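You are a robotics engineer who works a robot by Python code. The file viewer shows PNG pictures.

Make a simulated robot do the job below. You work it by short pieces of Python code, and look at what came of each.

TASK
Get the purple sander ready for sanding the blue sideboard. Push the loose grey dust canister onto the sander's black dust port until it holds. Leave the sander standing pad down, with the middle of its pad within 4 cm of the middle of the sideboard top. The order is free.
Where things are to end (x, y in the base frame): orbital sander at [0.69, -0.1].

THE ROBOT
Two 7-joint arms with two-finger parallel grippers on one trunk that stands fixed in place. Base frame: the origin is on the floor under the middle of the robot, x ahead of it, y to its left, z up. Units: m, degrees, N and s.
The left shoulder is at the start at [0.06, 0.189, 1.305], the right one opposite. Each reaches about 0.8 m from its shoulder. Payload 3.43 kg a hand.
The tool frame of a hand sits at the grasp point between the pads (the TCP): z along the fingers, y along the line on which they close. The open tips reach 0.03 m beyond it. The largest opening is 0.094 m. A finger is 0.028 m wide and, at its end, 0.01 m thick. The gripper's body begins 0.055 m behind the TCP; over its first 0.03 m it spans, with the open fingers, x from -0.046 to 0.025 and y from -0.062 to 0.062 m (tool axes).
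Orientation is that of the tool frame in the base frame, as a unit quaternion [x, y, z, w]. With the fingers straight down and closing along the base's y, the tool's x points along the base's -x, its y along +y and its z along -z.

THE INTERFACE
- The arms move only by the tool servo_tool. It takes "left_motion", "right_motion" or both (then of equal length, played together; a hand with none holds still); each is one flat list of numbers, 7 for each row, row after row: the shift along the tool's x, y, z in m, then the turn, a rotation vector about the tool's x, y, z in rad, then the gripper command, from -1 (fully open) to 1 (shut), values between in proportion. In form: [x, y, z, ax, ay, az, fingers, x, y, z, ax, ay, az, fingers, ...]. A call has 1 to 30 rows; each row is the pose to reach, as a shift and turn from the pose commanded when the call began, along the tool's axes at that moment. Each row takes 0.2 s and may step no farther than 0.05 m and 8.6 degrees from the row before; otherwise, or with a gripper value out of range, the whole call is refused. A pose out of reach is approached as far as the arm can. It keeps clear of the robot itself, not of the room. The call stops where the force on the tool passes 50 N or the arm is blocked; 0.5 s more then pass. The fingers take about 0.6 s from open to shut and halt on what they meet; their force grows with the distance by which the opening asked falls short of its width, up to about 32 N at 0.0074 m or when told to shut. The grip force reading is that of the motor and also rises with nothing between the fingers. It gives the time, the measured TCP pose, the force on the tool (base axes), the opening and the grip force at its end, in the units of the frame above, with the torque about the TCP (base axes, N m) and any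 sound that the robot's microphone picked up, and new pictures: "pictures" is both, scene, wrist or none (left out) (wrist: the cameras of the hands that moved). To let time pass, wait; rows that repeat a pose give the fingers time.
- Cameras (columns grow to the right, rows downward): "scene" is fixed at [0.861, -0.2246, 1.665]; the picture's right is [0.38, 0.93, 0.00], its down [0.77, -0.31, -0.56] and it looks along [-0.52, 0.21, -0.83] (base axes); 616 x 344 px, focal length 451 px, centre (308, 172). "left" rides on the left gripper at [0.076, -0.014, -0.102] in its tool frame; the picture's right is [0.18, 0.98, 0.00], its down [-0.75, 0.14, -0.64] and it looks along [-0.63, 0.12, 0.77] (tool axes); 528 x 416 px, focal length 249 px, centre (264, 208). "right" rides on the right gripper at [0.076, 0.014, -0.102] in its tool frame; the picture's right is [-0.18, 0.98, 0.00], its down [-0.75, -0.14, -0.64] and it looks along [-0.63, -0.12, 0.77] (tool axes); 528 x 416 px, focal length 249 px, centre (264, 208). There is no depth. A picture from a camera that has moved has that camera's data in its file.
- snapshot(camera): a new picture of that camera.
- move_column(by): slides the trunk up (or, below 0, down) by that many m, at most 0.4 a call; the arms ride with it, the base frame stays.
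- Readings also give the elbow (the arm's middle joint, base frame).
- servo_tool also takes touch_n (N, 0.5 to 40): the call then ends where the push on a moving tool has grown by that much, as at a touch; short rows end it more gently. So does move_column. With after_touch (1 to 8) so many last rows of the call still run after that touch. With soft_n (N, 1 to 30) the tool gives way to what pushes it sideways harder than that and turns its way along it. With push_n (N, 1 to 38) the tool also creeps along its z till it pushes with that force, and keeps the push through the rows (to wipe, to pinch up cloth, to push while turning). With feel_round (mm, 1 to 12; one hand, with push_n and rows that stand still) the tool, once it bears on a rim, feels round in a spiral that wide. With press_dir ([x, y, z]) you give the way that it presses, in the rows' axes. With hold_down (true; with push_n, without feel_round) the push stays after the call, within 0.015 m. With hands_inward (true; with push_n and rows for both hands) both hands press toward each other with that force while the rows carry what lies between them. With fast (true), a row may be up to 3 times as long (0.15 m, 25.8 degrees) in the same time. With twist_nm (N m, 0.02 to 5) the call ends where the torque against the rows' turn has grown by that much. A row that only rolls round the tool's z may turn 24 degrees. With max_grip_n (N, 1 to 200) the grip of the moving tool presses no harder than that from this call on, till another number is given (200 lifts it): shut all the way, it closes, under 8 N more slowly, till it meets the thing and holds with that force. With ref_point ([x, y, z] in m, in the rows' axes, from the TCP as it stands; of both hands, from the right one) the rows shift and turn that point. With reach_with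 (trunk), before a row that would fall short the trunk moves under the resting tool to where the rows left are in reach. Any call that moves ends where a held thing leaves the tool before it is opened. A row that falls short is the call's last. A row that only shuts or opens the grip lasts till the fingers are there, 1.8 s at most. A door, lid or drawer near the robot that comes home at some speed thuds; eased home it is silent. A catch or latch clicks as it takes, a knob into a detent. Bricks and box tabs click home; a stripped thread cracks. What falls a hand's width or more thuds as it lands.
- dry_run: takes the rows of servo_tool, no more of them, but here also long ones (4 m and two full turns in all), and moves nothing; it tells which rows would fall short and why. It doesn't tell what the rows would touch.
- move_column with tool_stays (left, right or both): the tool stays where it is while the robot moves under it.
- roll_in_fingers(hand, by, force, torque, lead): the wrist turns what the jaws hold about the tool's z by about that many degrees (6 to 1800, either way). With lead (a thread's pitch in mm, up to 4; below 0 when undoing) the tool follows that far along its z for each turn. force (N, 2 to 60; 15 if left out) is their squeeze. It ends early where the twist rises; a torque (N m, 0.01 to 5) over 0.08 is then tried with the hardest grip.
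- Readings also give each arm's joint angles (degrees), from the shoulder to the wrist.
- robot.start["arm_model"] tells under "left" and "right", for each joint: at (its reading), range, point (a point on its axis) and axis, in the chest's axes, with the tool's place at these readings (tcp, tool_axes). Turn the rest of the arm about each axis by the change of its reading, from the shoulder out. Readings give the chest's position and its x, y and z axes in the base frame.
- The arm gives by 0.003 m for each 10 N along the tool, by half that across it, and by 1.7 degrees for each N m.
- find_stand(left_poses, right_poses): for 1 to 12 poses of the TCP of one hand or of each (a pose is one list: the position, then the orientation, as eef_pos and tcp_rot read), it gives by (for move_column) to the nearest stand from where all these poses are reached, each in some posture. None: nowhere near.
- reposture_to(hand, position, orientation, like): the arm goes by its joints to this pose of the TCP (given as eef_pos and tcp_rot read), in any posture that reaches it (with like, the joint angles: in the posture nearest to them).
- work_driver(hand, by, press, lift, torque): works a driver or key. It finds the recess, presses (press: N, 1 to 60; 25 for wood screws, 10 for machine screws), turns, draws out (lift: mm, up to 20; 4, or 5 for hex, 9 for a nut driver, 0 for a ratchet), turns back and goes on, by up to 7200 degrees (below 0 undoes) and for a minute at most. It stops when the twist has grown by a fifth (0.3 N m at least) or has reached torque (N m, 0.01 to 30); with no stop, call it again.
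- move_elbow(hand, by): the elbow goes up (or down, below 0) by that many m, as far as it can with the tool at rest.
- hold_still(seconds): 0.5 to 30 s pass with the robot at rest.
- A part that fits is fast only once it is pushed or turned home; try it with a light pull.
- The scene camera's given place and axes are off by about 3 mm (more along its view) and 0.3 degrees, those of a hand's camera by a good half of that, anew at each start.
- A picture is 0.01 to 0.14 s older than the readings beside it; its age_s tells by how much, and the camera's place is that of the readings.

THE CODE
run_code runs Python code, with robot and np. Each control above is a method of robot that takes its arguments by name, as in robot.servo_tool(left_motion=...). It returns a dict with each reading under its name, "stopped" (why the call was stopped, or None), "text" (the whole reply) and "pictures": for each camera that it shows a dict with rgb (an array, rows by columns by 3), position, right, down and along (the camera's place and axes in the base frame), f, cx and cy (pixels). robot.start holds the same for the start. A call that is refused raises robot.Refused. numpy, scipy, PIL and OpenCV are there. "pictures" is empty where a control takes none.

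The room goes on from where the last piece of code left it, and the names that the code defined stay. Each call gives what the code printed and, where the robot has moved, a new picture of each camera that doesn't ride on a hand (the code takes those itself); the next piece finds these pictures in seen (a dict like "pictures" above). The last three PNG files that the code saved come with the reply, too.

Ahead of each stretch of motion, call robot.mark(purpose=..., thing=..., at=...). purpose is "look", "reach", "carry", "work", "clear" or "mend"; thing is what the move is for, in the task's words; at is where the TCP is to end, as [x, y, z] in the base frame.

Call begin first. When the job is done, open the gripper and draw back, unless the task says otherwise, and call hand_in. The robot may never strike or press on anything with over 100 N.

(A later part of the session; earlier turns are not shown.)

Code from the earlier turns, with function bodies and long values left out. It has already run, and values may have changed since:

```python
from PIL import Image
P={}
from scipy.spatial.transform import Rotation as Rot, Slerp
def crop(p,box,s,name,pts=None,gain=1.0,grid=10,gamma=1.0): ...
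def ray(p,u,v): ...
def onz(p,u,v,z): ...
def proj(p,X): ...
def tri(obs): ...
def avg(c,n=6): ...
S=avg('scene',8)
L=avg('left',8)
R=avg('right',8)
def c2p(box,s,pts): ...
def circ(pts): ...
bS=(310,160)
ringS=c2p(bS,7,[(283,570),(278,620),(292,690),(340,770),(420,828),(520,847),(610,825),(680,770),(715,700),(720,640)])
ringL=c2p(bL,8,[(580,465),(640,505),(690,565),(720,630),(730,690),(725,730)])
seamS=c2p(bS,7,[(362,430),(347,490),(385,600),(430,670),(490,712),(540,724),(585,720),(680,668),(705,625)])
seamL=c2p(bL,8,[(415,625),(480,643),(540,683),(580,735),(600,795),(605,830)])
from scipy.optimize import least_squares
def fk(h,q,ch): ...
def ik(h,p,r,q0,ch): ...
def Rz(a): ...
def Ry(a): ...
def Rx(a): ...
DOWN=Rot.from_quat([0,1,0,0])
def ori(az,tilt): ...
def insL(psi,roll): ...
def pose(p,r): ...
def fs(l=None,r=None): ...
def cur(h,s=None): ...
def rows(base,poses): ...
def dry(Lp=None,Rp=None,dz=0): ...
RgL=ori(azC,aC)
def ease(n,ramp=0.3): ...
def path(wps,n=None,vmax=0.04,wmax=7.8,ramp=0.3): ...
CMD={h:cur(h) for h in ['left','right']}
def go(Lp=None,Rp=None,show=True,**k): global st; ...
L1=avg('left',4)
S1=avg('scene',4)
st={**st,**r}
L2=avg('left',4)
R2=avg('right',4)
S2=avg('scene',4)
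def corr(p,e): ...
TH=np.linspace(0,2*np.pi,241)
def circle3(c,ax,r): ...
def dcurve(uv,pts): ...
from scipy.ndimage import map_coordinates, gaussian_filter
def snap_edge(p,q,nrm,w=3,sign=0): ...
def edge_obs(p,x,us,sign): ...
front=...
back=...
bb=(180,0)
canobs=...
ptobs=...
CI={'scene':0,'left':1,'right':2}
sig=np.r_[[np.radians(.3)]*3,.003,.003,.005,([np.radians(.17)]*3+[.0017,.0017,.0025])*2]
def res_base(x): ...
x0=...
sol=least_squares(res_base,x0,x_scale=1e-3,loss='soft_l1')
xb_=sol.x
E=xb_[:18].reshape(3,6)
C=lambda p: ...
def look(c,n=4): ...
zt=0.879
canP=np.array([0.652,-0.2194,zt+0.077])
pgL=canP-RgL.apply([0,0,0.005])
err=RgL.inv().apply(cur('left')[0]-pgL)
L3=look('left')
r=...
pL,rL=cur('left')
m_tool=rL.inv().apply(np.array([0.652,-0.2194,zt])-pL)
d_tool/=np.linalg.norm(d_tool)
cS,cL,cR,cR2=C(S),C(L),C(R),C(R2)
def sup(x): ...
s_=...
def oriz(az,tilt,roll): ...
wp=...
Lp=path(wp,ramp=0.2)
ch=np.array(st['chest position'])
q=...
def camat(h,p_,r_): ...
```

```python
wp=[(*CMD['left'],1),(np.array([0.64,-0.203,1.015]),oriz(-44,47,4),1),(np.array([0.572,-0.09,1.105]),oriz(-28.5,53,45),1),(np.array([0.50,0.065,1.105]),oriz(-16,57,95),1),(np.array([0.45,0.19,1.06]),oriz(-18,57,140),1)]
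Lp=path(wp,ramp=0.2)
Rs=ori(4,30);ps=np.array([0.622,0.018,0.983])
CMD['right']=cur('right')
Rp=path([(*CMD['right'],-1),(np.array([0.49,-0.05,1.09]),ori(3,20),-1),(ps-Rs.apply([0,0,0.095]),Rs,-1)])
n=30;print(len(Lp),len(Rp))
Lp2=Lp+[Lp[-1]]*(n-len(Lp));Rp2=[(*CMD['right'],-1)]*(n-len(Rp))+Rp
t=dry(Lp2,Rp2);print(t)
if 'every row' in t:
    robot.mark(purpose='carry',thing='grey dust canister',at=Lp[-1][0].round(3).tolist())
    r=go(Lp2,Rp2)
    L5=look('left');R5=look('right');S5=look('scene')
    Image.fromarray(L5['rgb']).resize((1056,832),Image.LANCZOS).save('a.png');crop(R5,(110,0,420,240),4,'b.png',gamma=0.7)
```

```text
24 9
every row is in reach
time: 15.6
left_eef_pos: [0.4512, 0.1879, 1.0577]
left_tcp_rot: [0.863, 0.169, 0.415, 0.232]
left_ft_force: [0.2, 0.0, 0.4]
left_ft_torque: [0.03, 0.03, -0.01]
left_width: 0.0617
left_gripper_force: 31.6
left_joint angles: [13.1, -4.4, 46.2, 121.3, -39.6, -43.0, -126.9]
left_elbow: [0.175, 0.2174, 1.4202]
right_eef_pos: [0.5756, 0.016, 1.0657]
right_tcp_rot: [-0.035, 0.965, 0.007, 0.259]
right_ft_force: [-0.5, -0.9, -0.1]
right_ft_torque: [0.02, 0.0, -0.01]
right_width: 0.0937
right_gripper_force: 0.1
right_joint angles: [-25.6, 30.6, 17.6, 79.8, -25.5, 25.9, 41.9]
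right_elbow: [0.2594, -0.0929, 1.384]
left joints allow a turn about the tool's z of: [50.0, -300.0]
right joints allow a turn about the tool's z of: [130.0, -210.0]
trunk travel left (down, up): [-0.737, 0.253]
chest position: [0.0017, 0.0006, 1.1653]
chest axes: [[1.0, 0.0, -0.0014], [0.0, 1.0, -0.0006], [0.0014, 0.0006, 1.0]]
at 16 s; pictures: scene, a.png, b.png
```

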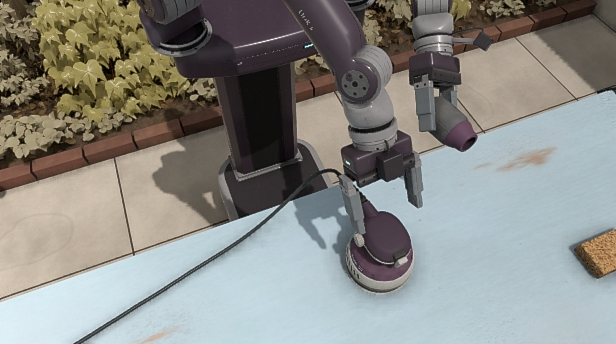

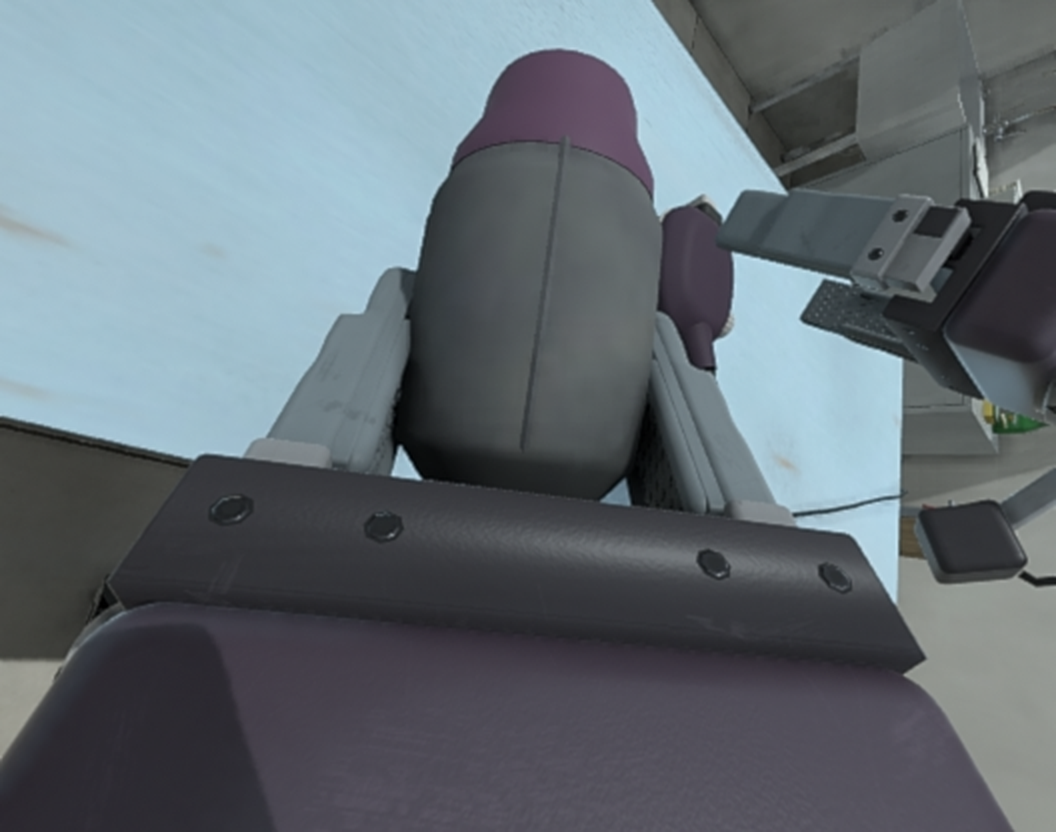

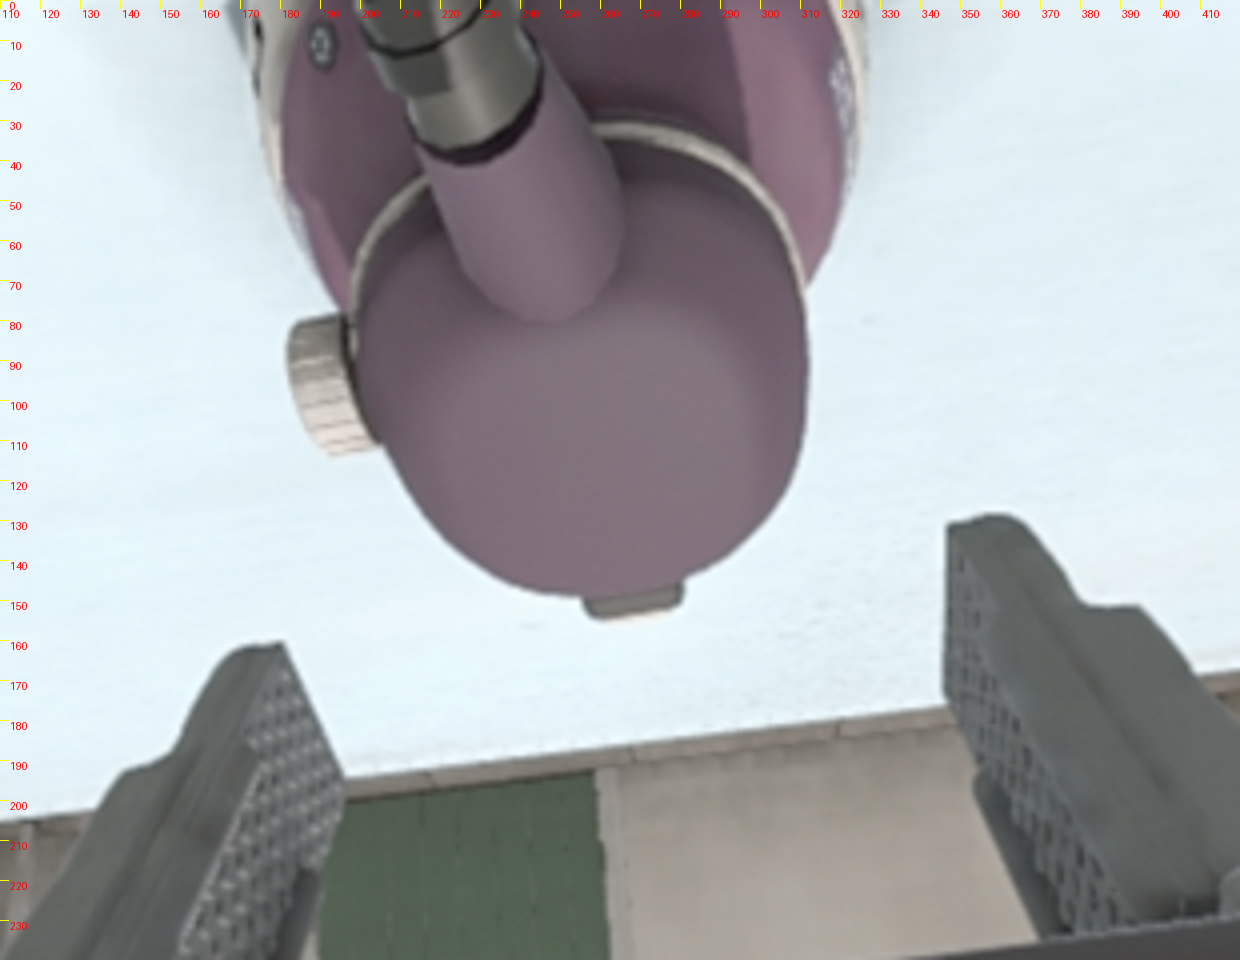

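```python
cR5,cL5,cS5=C(R5),C(L5),C(S5)
b5=(110,0)
seamR=c2p(b5,4,[(428,180),(395,207),(368,248),(354,300),(354,345),(595,130),(640,128),(690,142),(740,173),(778,220),(800,275)])
s_=least_squares(lambda x:np.r_[dcurve(proj(cS,sup(x)),np.array(seamS)),dcurve(proj(cL,sup(x)),np.array(seamL)),dcurve(proj(cR5,sup(x)),np.array(seamR))],[0.6,0.019,0.975,9,0.046,0.034,2.5],x_scale=[1e-3]*3+[1,1e-3,1e-3,.1]);print(s_.x,s_.fun.round(1))
print('dial face',tri([(cS,*c2p(bS,7,[(335,562)])[0]),(cR5,*c2p(b5,4,[(312,388)])[0])]))
print('dial ends',[onz(cR5,*q,0.983) for q in c2p(b5,4,[(295,322),(335,456),(340,315),(380,447)])],[onz(cS,*q,0.983) for q in c2p(bS,7,[(322,516),(355,608)])])
print('switch top edge',tri([(cS,*c2p(bS,7,[(585,665)])[0]),(cR5,*c2p(b5,4,[(583,600)])[0])]),tri([(cS,*c2p(bS,7,[(655,632)])[0]),(cR5,*c2p(b5,4,[(684,582)])[0])]))
print('boss end',tri([(cS,*c2p(bS,7,[(435,398)])[0]),(cR5,*c2p(b5,4,[(552,321)])[0])]))
print('boss rim',tri([(cS,*c2p(bS,7,[(385,293)])[0]),(cR5,*c2p(b5,4,[(472,165)])[0])]))
crop(L5,(320,85,400,200),9,'a.png',gamma=0.7,pts=proj(cL5,sup(s_.x)[::6]))
pL,rL=cur('left')
crop(S5,(410,80,490,160),12,'b.png',gamma=0.7,pts=proj(cS5,circle3(pL+rL.apply(m_tool),rL.apply(d_tool),0.019)[::10]))
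print([ (z,proj(cL5,[0.60,0.017,z])) for z in [0.995,1.0,1.005,1.01]])
```

```text
[ 0.6001  0.0166  0.9794 -0.1981  0.0489  0.0385  2.3562] [-1.  -0.2 -0.1  0.5  0.3 -0.  -0.3 -0.3  0.4 -0.7 -0.4 -0.6 -0.5 -0.3
  0.1 -0.6 -0.   0.2  0.2  0.2 -0.1  0.8  0.5  0.1 -0.2  0. ]
dial face (array([ 0.5893, -0.0292,  0.9785]), [array([-0.7, -0. ]), array([1.8, 0.5])])
dial ends [array([ 0.5713, -0.0261,  0.983 ]), array([ 0.6003, -0.0303,  0.983 ]), array([ 0.5712, -0.019 ,  0.983 ]), array([ 0.5997, -0.0217,  0.983 ])] [array([ 0.5795, -0.027 ,  0.983 ]), array([ 0.604 , -0.0302,  0.983 ])]
switch top edge (array([0.6404, 0.0094, 0.9935]), [array([ 0., -0.]), array([-0.1, -0. ])]) (array([0.6391, 0.03  , 0.9927]), [array([ 0.8, -0.3]), array([-1.6, -0.4])])
boss end (array([0.5665, 0.0112, 0.9941]), [array([ 1.6, -0.3]), array([-4.7, -1.2])])
boss rim (array([0.5385, 0.0081, 1.0008]), [array([ 0.2, -0. ]), array([-0.6, -0.2])])
[(0.995, array([353.9043, 134.97  ])), (1.0, array([357.5862, 133.8824])), (1.005, array([361.3583, 132.7683])), (1.01, array([365.2239, 131.6265]))]
at 16 s; pictures: a.png, b.png
```

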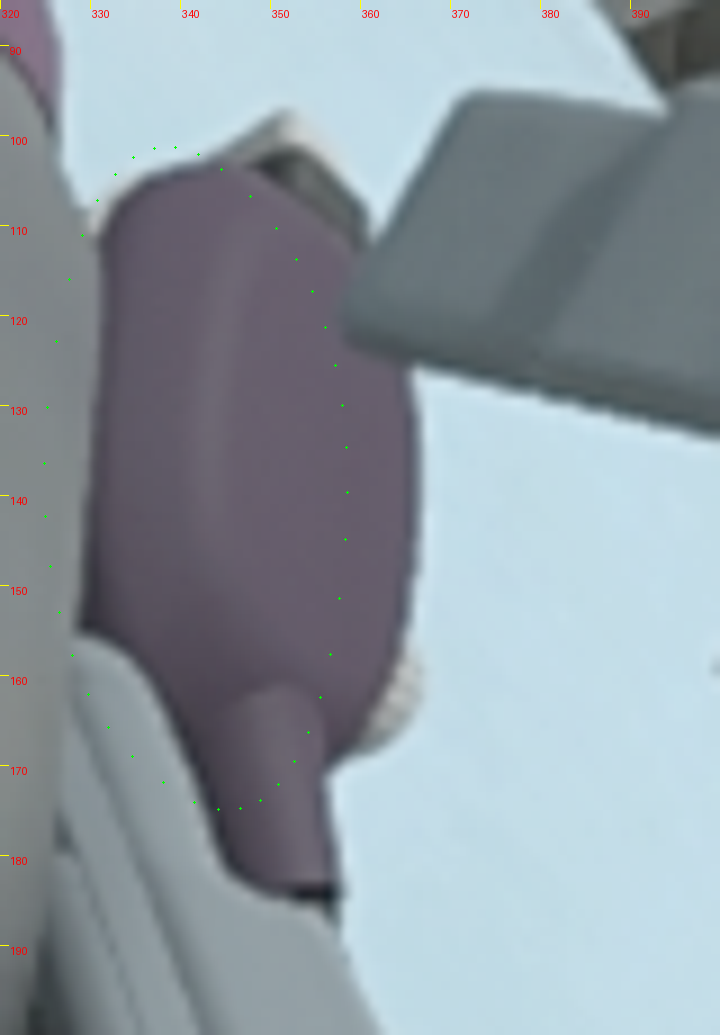

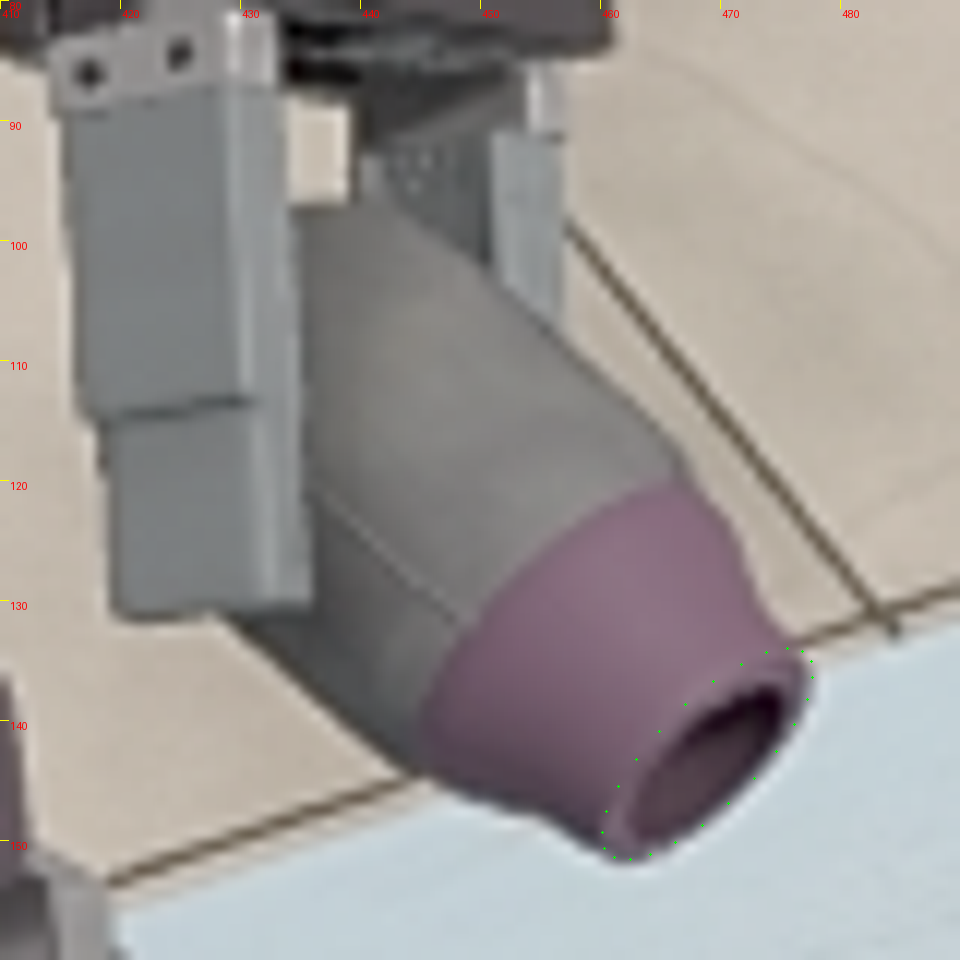

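```python
sc=np.array([0.601,0.0168,zt]);syaw=4.0
ps=sc+Rz(syaw).apply([0.0185,0,0.100])-Rs.apply([0,0,0.005])
CMD['right']=(cur('right')[0],CMD['right'][1])
robot.mark(purpose='reach',thing='purple sander',at=ps.round(3).tolist())
r=go(None,path([(*CMD['right'],-1),(ps,Rs,-1)],vmax=0.022))
print(ps,Rs.inv().apply(cur('right')[0]-ps))
R6=look('right');S6=look('scene');L6=look('left')
crop(R6,(100,0,440,270),3,'a.png',gamma=0.7);crop(S6,(320,180,440,300),8,'b.png',gamma=0.7)
```

```text
time: 16.9
left_eef_pos: [0.4515, 0.1881, 1.0576]
left_tcp_rot: [0.863, 0.169, 0.415, 0.233]
left_ft_force: [-0.5, 0.1, -0.1]
left_ft_torque: [0.03, -0.02, 0.02]
left_width: 0.0617
left_gripper_force: 32.5
left_joint angles: [13.1, -4.5, 46.2, 121.3, -39.7, -43.1, -126.9]
left_elbow: [0.175, 0.2174, 1.4202]
right_eef_pos: [0.616, 0.016, 0.9826]
right_tcp_rot: [-0.035, 0.965, 0.007, 0.258]
right_ft_force: [0.7, 0.9, -0.2]
right_ft_torque: [-0.01, -0.02, 0.02]
right_width: 0.0937
right_gripper_force: 0.0
right_joint angles: [-23.7, 45.0, 18.4, 68.9, -28.0, 21.4, 43.4]
right_elbow: [0.309, -0.0778, 1.3181]
right joints allow a turn about the tool's z of: [130.0, -220.0]
trunk travel left (down, up): [-0.738, 0.252]
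chest position: [0.003, 0.0007, 1.1665]
chest axes: [[1.0, 0.0, -0.0019], [0.0, 1.0, -0.0007], [0.0019, 0.0007, 1.0]]
[0.617  0.0179 0.9833] [ 0.0013 -0.0018  0.0001]
at 17 s; pictures: scene, a.png, b.png
```

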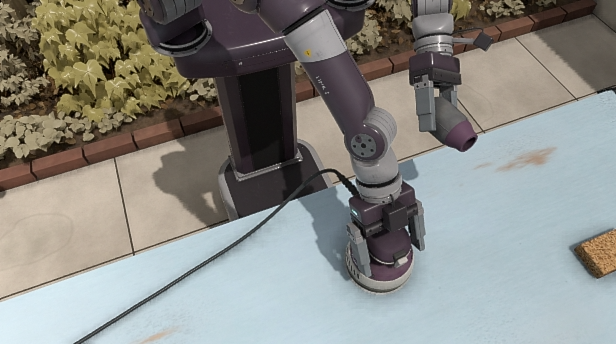

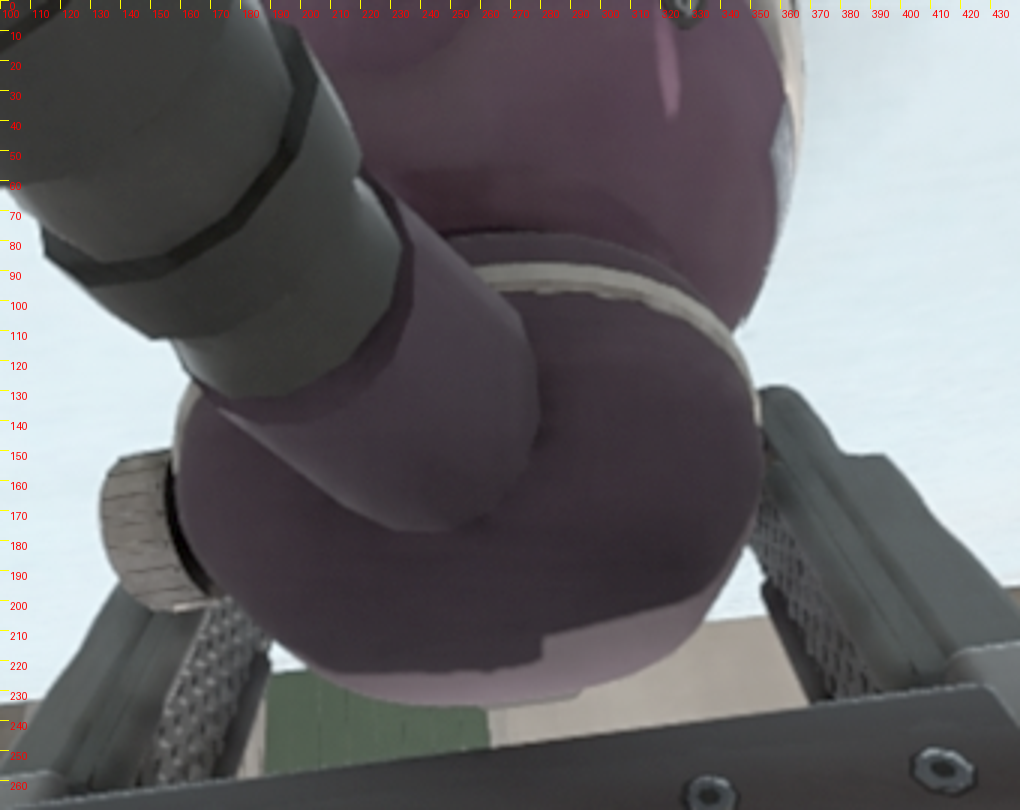

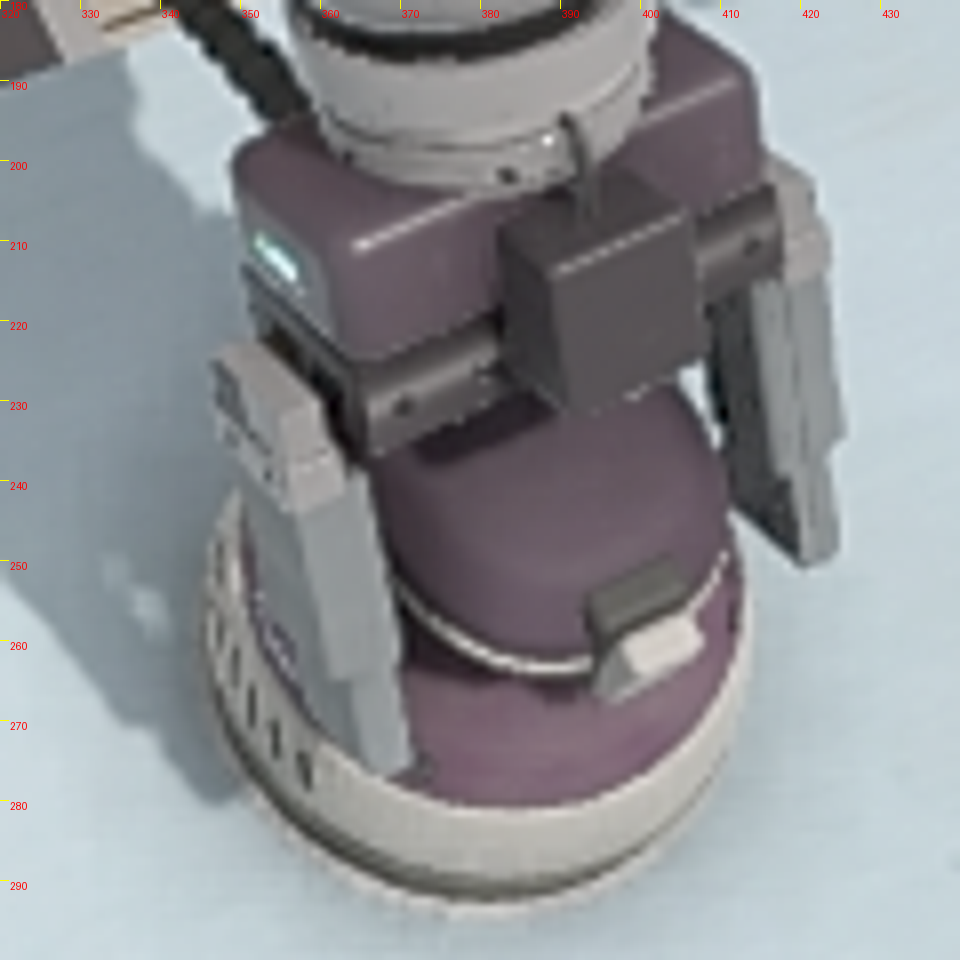

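```python
cR6=C(R6);b6=(100,0)
seamR6=c2p(b6,3,[(480,277),(560,275),(630,286),(690,313),(735,360),(755,410),(186,400),(177,445)])
s_=least_squares(lambda x:np.r_[dcurve(proj(cS,sup(x)),np.array(seamS)),dcurve(proj(cL,sup(x)),np.array(seamL)),dcurve(proj(cR5,sup(x)),np.array(seamR)),0.6*dcurve(proj(cR6,sup(x)),np.array(seamR6))],[0.6,0.019,0.975,4,0.046,0.034,2.5],x_scale=[1e-3]*3+[1,1e-3,1e-3,.1]);print(s_.x,s_.fun.round(1))
dob=[(cR6,c2p(b6,3,[(118,460),(104,485),(101,520),(110,560),(130,595),(155,610)])),(cR5,c2p(b5,4,[(296,323),(288,350),(293,390),(310,430),(330,454)])),(cS,c2p(bS,7,[(322,515),(308,535),(312,565),(330,595),(352,608)]))]
ay=Rz(syaw).apply([0,1,0])
d_=least_squares(lambda x:np.concatenate([dcurve(proj(p,circle3(x[:3],ay,x[3])),np.array(q)) for p,q in dob]),[0.589,-0.029,0.98,0.011],x_scale=1e-3);print(d_.x,d_.fun.round(1))
pR,rR=cur('right');print('dial in tool',rR.inv().apply(d_.x[:3]-pR),'head centre in tool',rR.inv().apply(s_.x[:3]-pR))
```

```text
[ 0.6001  0.0165  0.9803 -0.4009  0.0493  0.0384  2.3581] [-1.3 -0.2  0.   0.6  0.3 -0.  -0.3 -0.4  0.4 -0.5 -0.2 -0.3 -0.2 -0.
  0.3 -0.5  0.   0.2  0.1 -0.   0.1  1.1  0.7  0.4  0.1  0.2 -0.5 -0.2
 -0.1 -0.3 -0.8 -0.2  0.2 -0. ]
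[ 0.5889 -0.0292  0.9802  0.0112] [-0.6 -0.3  0.2  0.6  0.7 -0.2  0.4 -0.   0.2 -0.6 -1.7 -0.5 -0.  -0.9
 -0.9 -1. ]
dial in tool [ 0.0274 -0.0431 -0.0129] head centre in tool [ 0.0149  0.0016 -0.006 ]
at 17 s; pictures: none, as the robot has not moved
```

```python
p_,r_=CMD['right']
r=go(None,[(p_+r_.apply([-0.0006,0.0015,0]),r_,-0.85),(p_+r_.apply([-0.0006,0.0015,0]),r_,1)])
R7=look('right');S7=look('scene')
crop(R7,(100,0,440,270),3,'a.png',gamma=0.7);crop(S7,(320,180,440,300),8,'b.png',gamma=0.7)
```

```text
time: 17.7
left_eef_pos: [0.4515, 0.188, 1.0576]
left_tcp_rot: [0.863, 0.169, 0.415, 0.232]
left_ft_force: [0.1, 0.0, -0.7]
left_ft_torque: [-0.03, 0.04, 0.01]
left_width: 0.0617
left_gripper_force: 32.2
left_joint angles: [13.1, -4.4, 46.2, 121.3, -39.7, -43.1, -126.9]
left_elbow: [0.175, 0.2174, 1.4202]
right_eef_pos: [0.6167, 0.0179, 0.9828]
right_tcp_rot: [-0.036, 0.965, 0.006, 0.258]
right_ft_force: [-0.8, -0.1, 0.0]
right_ft_torque: [0.01, -0.07, -0.01]
right_width: 0.078
right_gripper_force: 31.6
right_joint angles: [-23.9, 45.2, 18.3, 68.5, -28.1, 21.8, 43.5]
right_elbow: [0.308, -0.0782, 1.3184]
right joints allow a turn about the tool's z of: [130.0, -220.0]
trunk travel left (down, up): [-0.738, 0.252]
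chest position: [0.0027, 0.0007, 1.1664]
chest axes: [[1.0, 0.0, -0.0017], [0.0, 1.0, -0.0007], [0.0017, 0.0007, 1.0]]
at 18 s; pictures: scene, a.png, b.png
```

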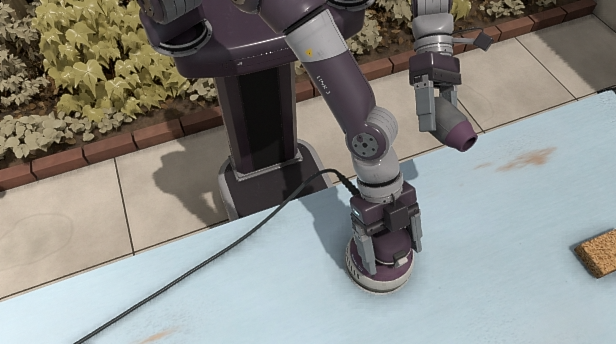

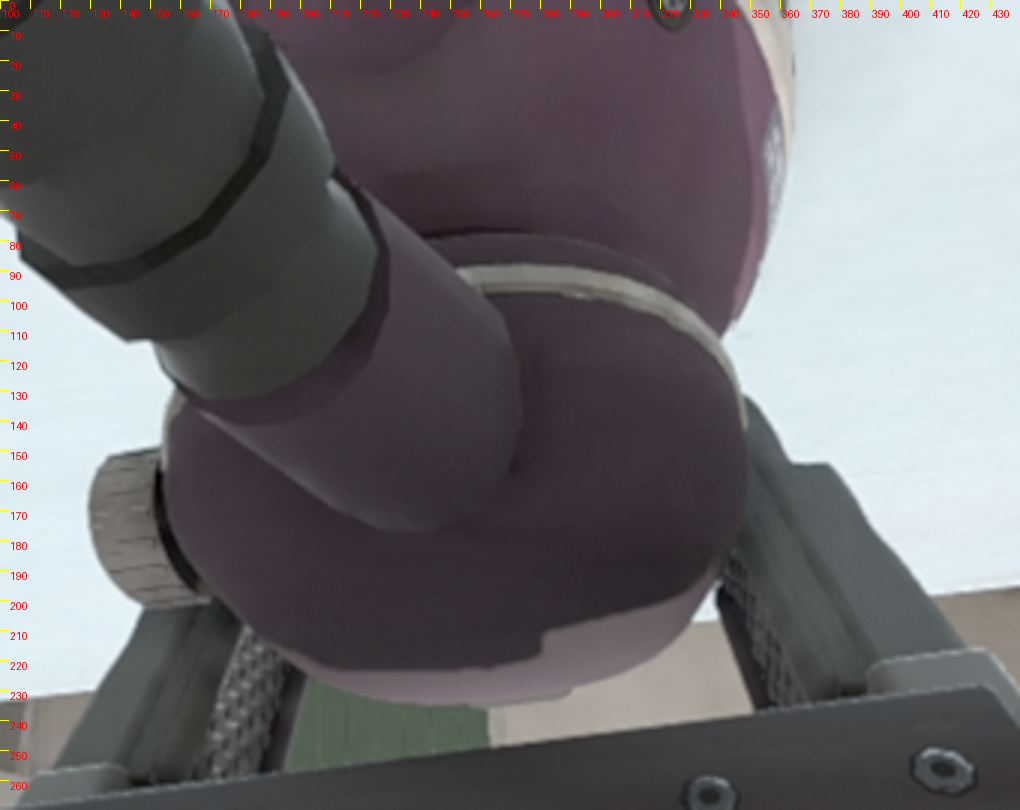

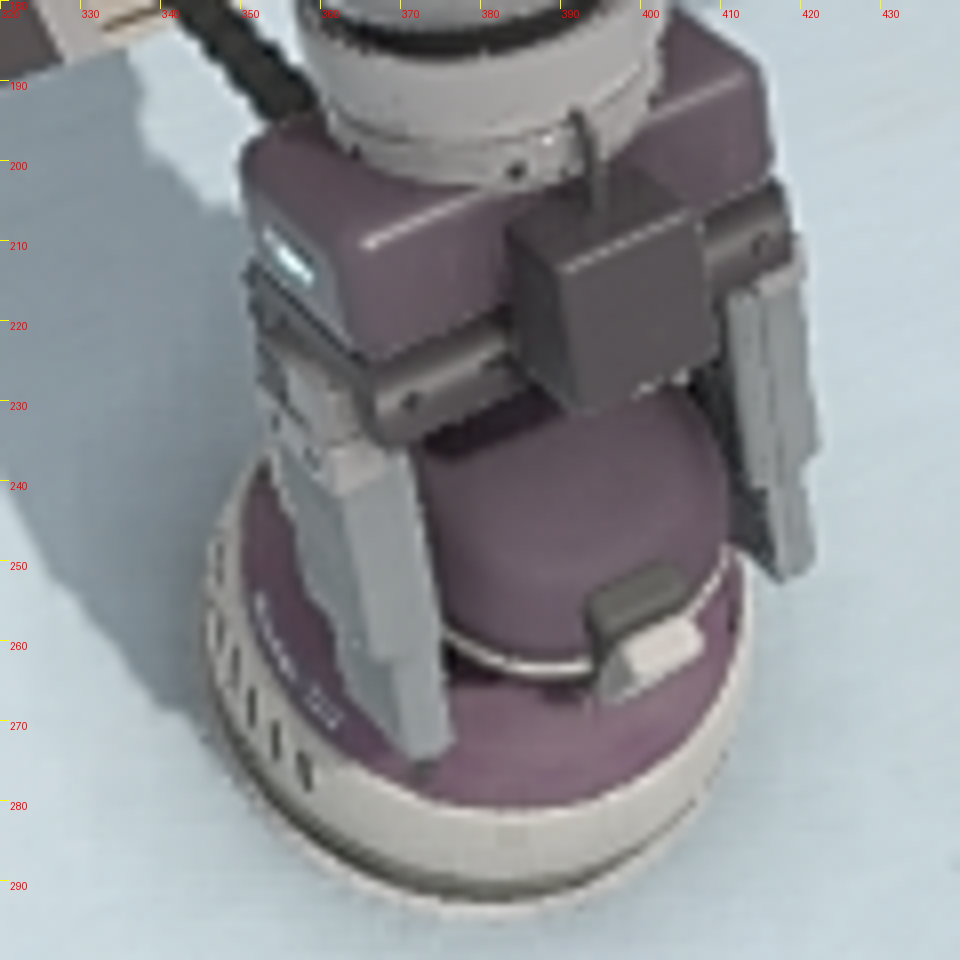

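```python
pR0,rR0=cur('right');sc=np.array([0.6008,0.0167,zt])
sc_tool=rR0.inv().apply(sc-pR0)
psi=-22.;tc=np.array([0.688,-0.100,zt]);Rt=Rz(psi-syaw)*Rs;pt=tc-Rt.apply(sc_tool);print(pt)
robot.mark(purpose='carry',thing='purple sander',at=pt.round(3).tolist())
p_,r_=CMD['right'];offR=p_-pR0;print(offR)
r=go(None,path([(p_,r_,1),(p_+[0,0,0.022],r_,1)],vmax=0.009))
R8=look('right');S8=look('scene')
crop(R8,(100,0,440,270),3,'a.png',gamma=0.7)
```

```text
[ 0.7024 -0.1066  0.9828]
[0.0007 0.0015 0.0008]
time: 18.9
left_eef_pos: [0.4509, 0.1891, 1.0577]
left_tcp_rot: [0.863, 0.169, 0.415, 0.232]
left_ft_force: [-0.2, -0.1, 0.5]
left_ft_torque: [0.02, 0.03, 0.03]
left_width: 0.0617
left_gripper_force: 32.1
left_joint angles: [13.2, -4.6, 46.2, 121.5, -39.7, -43.1, -126.9]
left_elbow: [0.175, 0.2174, 1.4202]
right_eef_pos: [0.6168, 0.019, 1.0043]
right_tcp_rot: [-0.037, 0.965, 0.006, 0.26]
right_ft_force: [0.8, -0.7, -11.6]
right_ft_torque: [0.04, -0.2, 0.08]
right_width: 0.078
right_gripper_force: 31.7
right_joint angles: [-23.9, 43.2, 17.1, 69.5, -26.0, 23.5, 41.1]
right_elbow: [0.2985, -0.0822, 1.3319]
right joints allow a turn about the tool's z of: [130.0, -210.0]
trunk travel left (down, up): [-0.738, 0.252]
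chest position: [0.0027, -0.0001, 1.1655]
chest axes: [[1.0, 0.0, -0.0031], [0.0, 1.0, -0.0007], [0.0031, 0.0007, 1.0]]
at 19 s; pictures: scene, a.png
```

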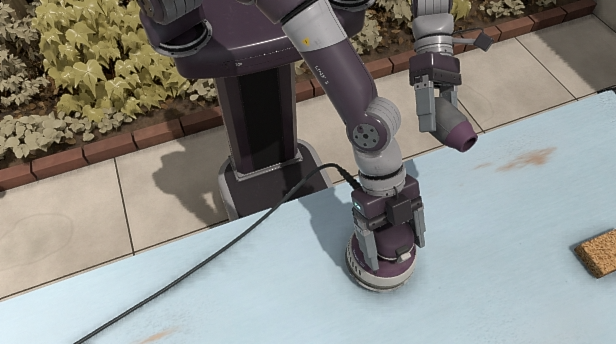

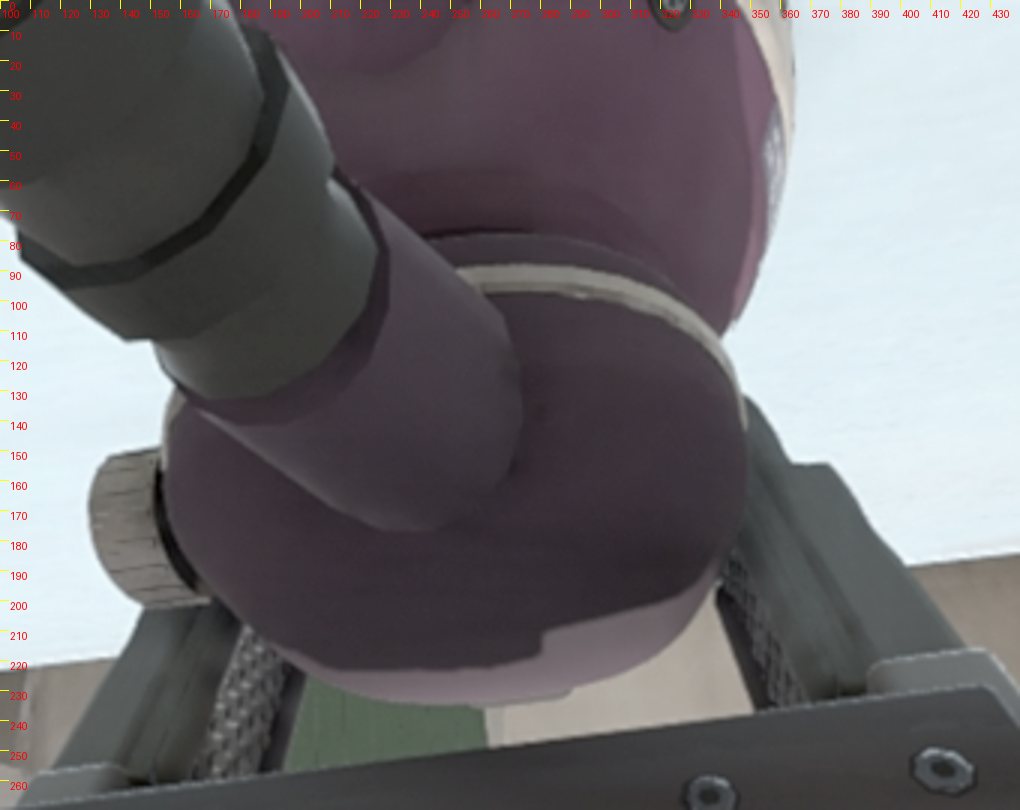

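```python
roll=15.
aC=np.degrees(np.arctan2(d_tool[0],d_tool[2]))
def insR(psi,roll,pitch=0): return Rz(psi)*Ry(pitch)*Rx(-roll)*Ry(-(90-aC))*DOWN*Rz(180)
Ri=insR(psi,roll);F=Rz(psi);print(Ri.apply(d_tool))
port=tc+F.apply([-0.089,0,0.049])
def tcp_for(m,Rr):return np.array(m)-Rr.apply(m_tool)
view=tcp_for(port+F.apply([-0.03,0.06,0.025]),Ri);print(view)
p_,r_=CMD['right']
Lp=path([(*CMD['left'],1),(view,Ri,1)],vmax=0.026);n=len(Lp)
Rp=path([(p_,r_,1),((p_+pt)/2+[0,0,0.012],Rz((psi-syaw)/2)*Rs,1),(pt+[0,0,0.010],Rt,1)],n=n)
fin=[(tcp_for(port+F.apply([-0.015,0,0]),Ri),Ri,1),(tcp_for(port+F.apply([0.025,0,0]),Ri),Ri,1)]
t=dry(Lp+fin,Rp+[(pt,Rt,1)]*2);print(n,t)
if 'every row' in t:
    r=go(Lp,Rp)
    if not r['stopped']:
        p_,r_=CMD['right'];dz=cur('right')[0][2]-pt[2];print('dz',dz)
        r=go(None,path([(p_,r_,1),(p_-[0,0,dz+0.006],r_,1)],vmax=0.003),touch_n=11)
    L9=look('left');R9=look('right');S9=look('scene')
    Image.fromarray(L9['rgb']).resize((1056,832),Image.LANCZOS).save('a.png');crop(R9,(100,0,440,270),3,'b.png',gamma=0.7);crop(S9,(250,160,410,344),5,'c.png',gamma=0.7)
```

```text
[ 0.9272 -0.3746  0.    ]
[0.526  0.0309 0.9555]
10 every row is in reach
time: 22.1
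left_eef_pos: [0.5246, 0.0285, 0.9547]
left_tcp_rot: [0.912, -0.124, 0.342, 0.191]
left_ft_force: [0.7, 0.5, -0.6]
left_ft_torque: [0.0, 0.0, 0.02]
left_width: 0.0617
left_gripper_force: 32.3
left_joint angles: [-11.7, 22.7, 45.7, 90.9, -39.8, -28.6, -140.5]
left_elbow: [0.276, 0.1435, 1.3388]
right_eef_pos: [0.7011, -0.1077, 0.9929]
right_tcp_rot: [0.184, 0.948, -0.054, 0.255]
right_ft_force: [0.0, 0.9, -10.5]
right_ft_torque: [-0.06, -0.18, -0.03]
right_width: 0.078
right_gripper_force: 31.8
right_joint angles: [-12.7, 60.9, 8.5, 48.1, -27.2, 40.3, 52.2]
right_elbow: [0.3504, -0.1233, 1.2663]
left joints allow a turn about the tool's z of: [80.0, -320.0]
right joints allow a turn about the tool's z of: [120.0, -220.0]
trunk travel left (down, up): [-0.738, 0.252]
chest position: [0.0042, 0.0004, 1.1655]
chest axes: [[1.0, 0.0, -0.0037], [0.0, 1.0, 0.0], [0.0037, 0.0, 1.0]]
dz 0.01008067952552183
time: 24.1
left_eef_pos: [0.5245, 0.0286, 0.9547]
left_tcp_rot: [0.912, -0.124, 0.342, 0.191]
left_ft_force: [0.3, 0.2, -1.1]
left_ft_torque: [-0.04, -0.03, 0.01]
left_width: 0.0617
left_gripper_force: 31.8
left_joint angles: [-11.7, 22.8, 45.6, 90.9, -39.9, -28.6, -140.4]
left_elbow: [0.276, 0.1435, 1.3388]
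right_eef_pos: [0.7018, -0.1064, 0.9824]
right_tcp_rot: [0.184, 0.948, -0.053, 0.254]
right_ft_force: [0.1, -0.2, -7.4]
right_ft_torque: [0.03, -0.15, -0.05]
right_width: 0.078
right_gripper_force: 31.6
right_joint angles: [-12.7, 62.0, 8.7, 47.4, -27.3, 39.8, 52.5]
right_elbow: [0.353, -0.1244, 1.2617]
right joints allow a turn about the tool's z of: [120.0, -220.0]
trunk travel left (down, up): [-0.738, 0.252]
chest position: [0.0039, 0.0002, 1.1662]
chest axes: [[1.0, 0.0, -0.0032], [0.0, 1.0, 0.0], [0.0032, 0.0, 1.0]]
stopped in row 7 (right hand): the force on the tool changed by as much as was asked; the commanded pose now lies on the row's line, as far along as the tool got
at 24 s; pictures: scene, a.png, b.png, c.png
```

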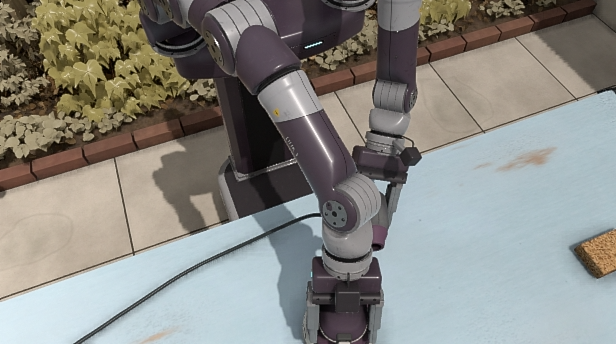

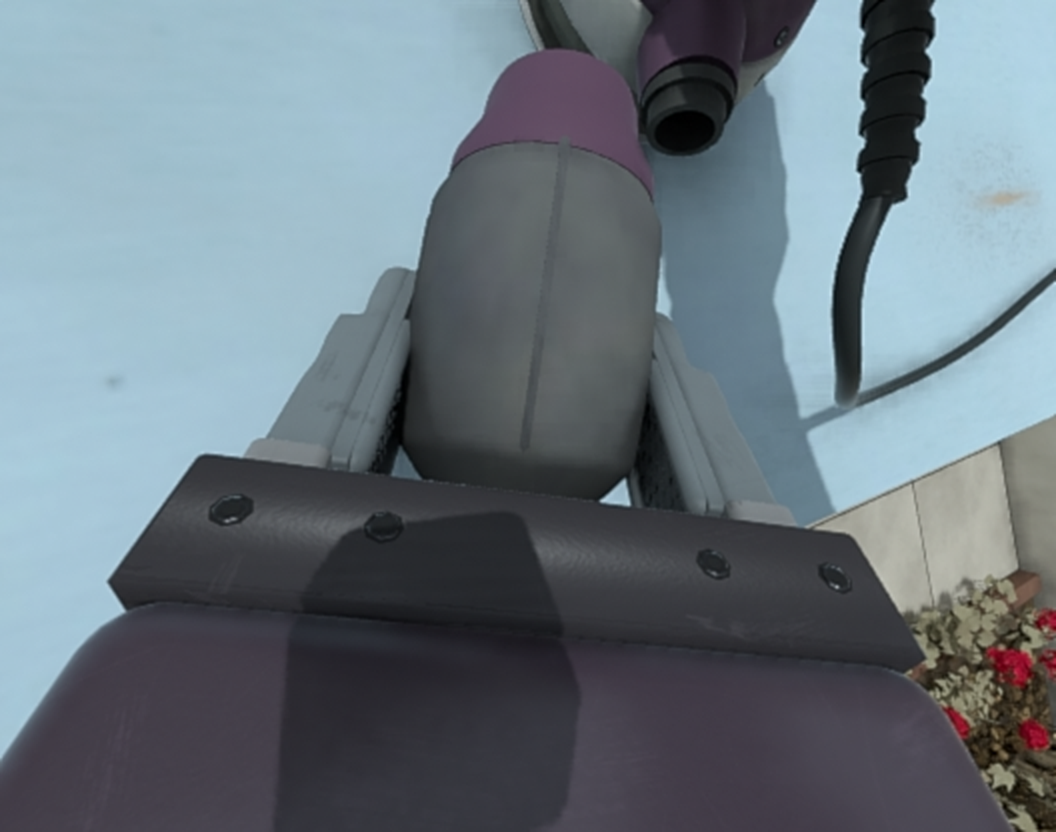

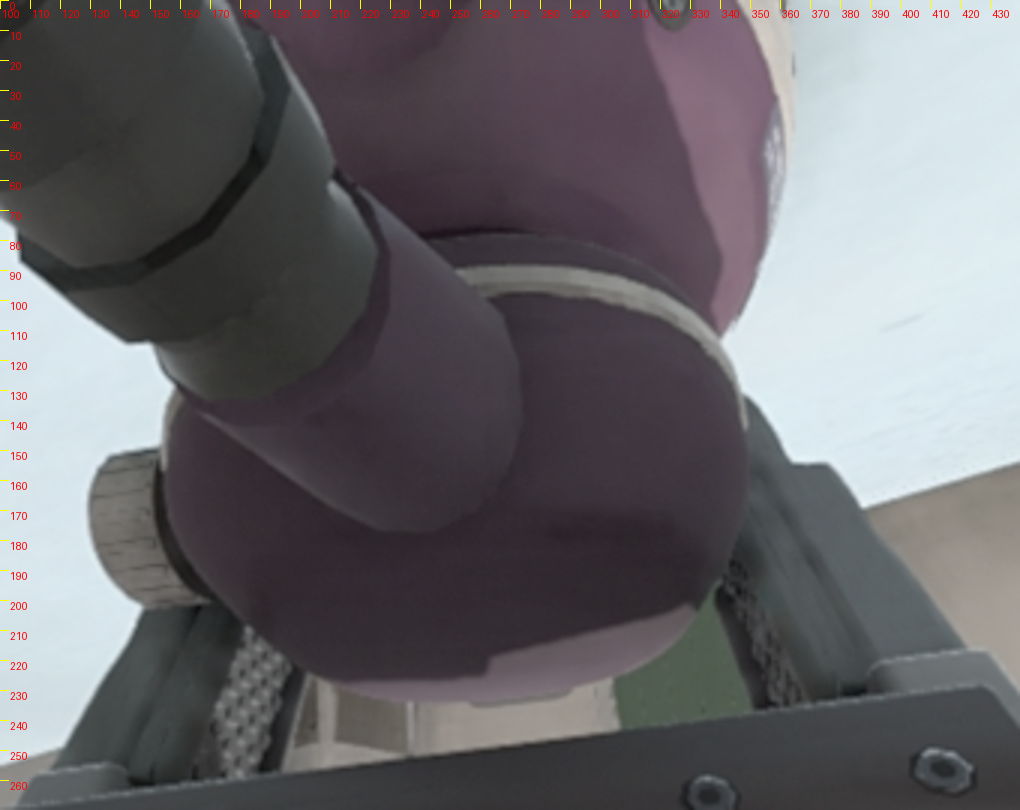

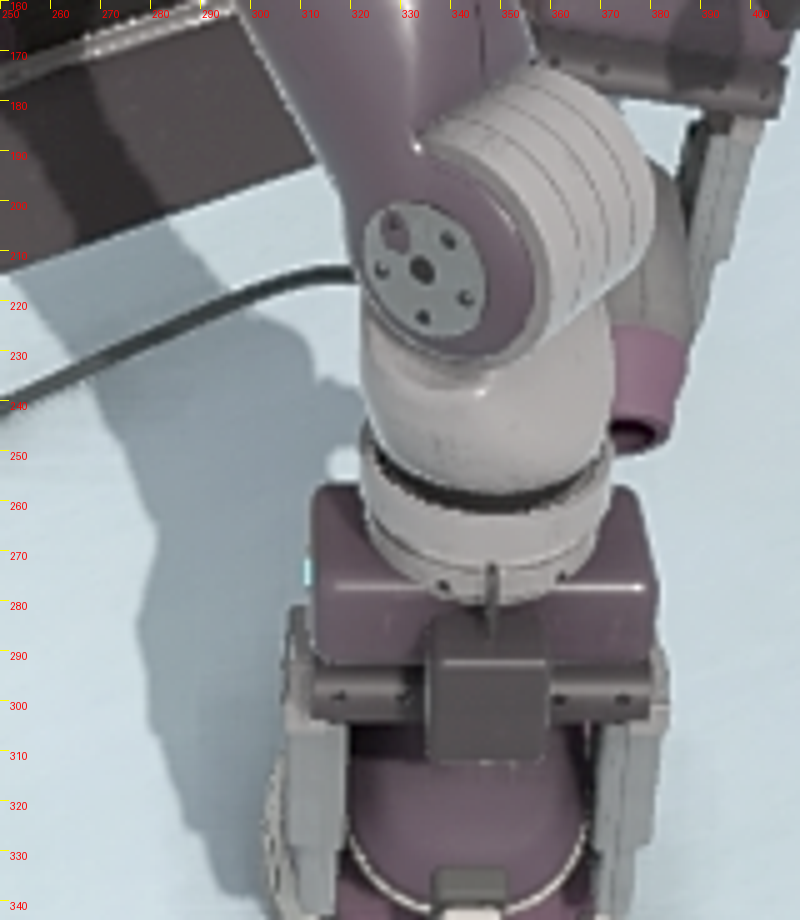

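```python
L9=look('left',8)
crop(L9,(305,0,385,90),12,'a.png',gamma=0.5)
crop(R2,(415,172,460,217),20,'b.png',gamma=0.5,grid=5)
crop(L9,(215,15,340,125),8,'c.png',gamma=0.8)
```

```text
at 24 s; pictures: a.png, b.png, c.png
```

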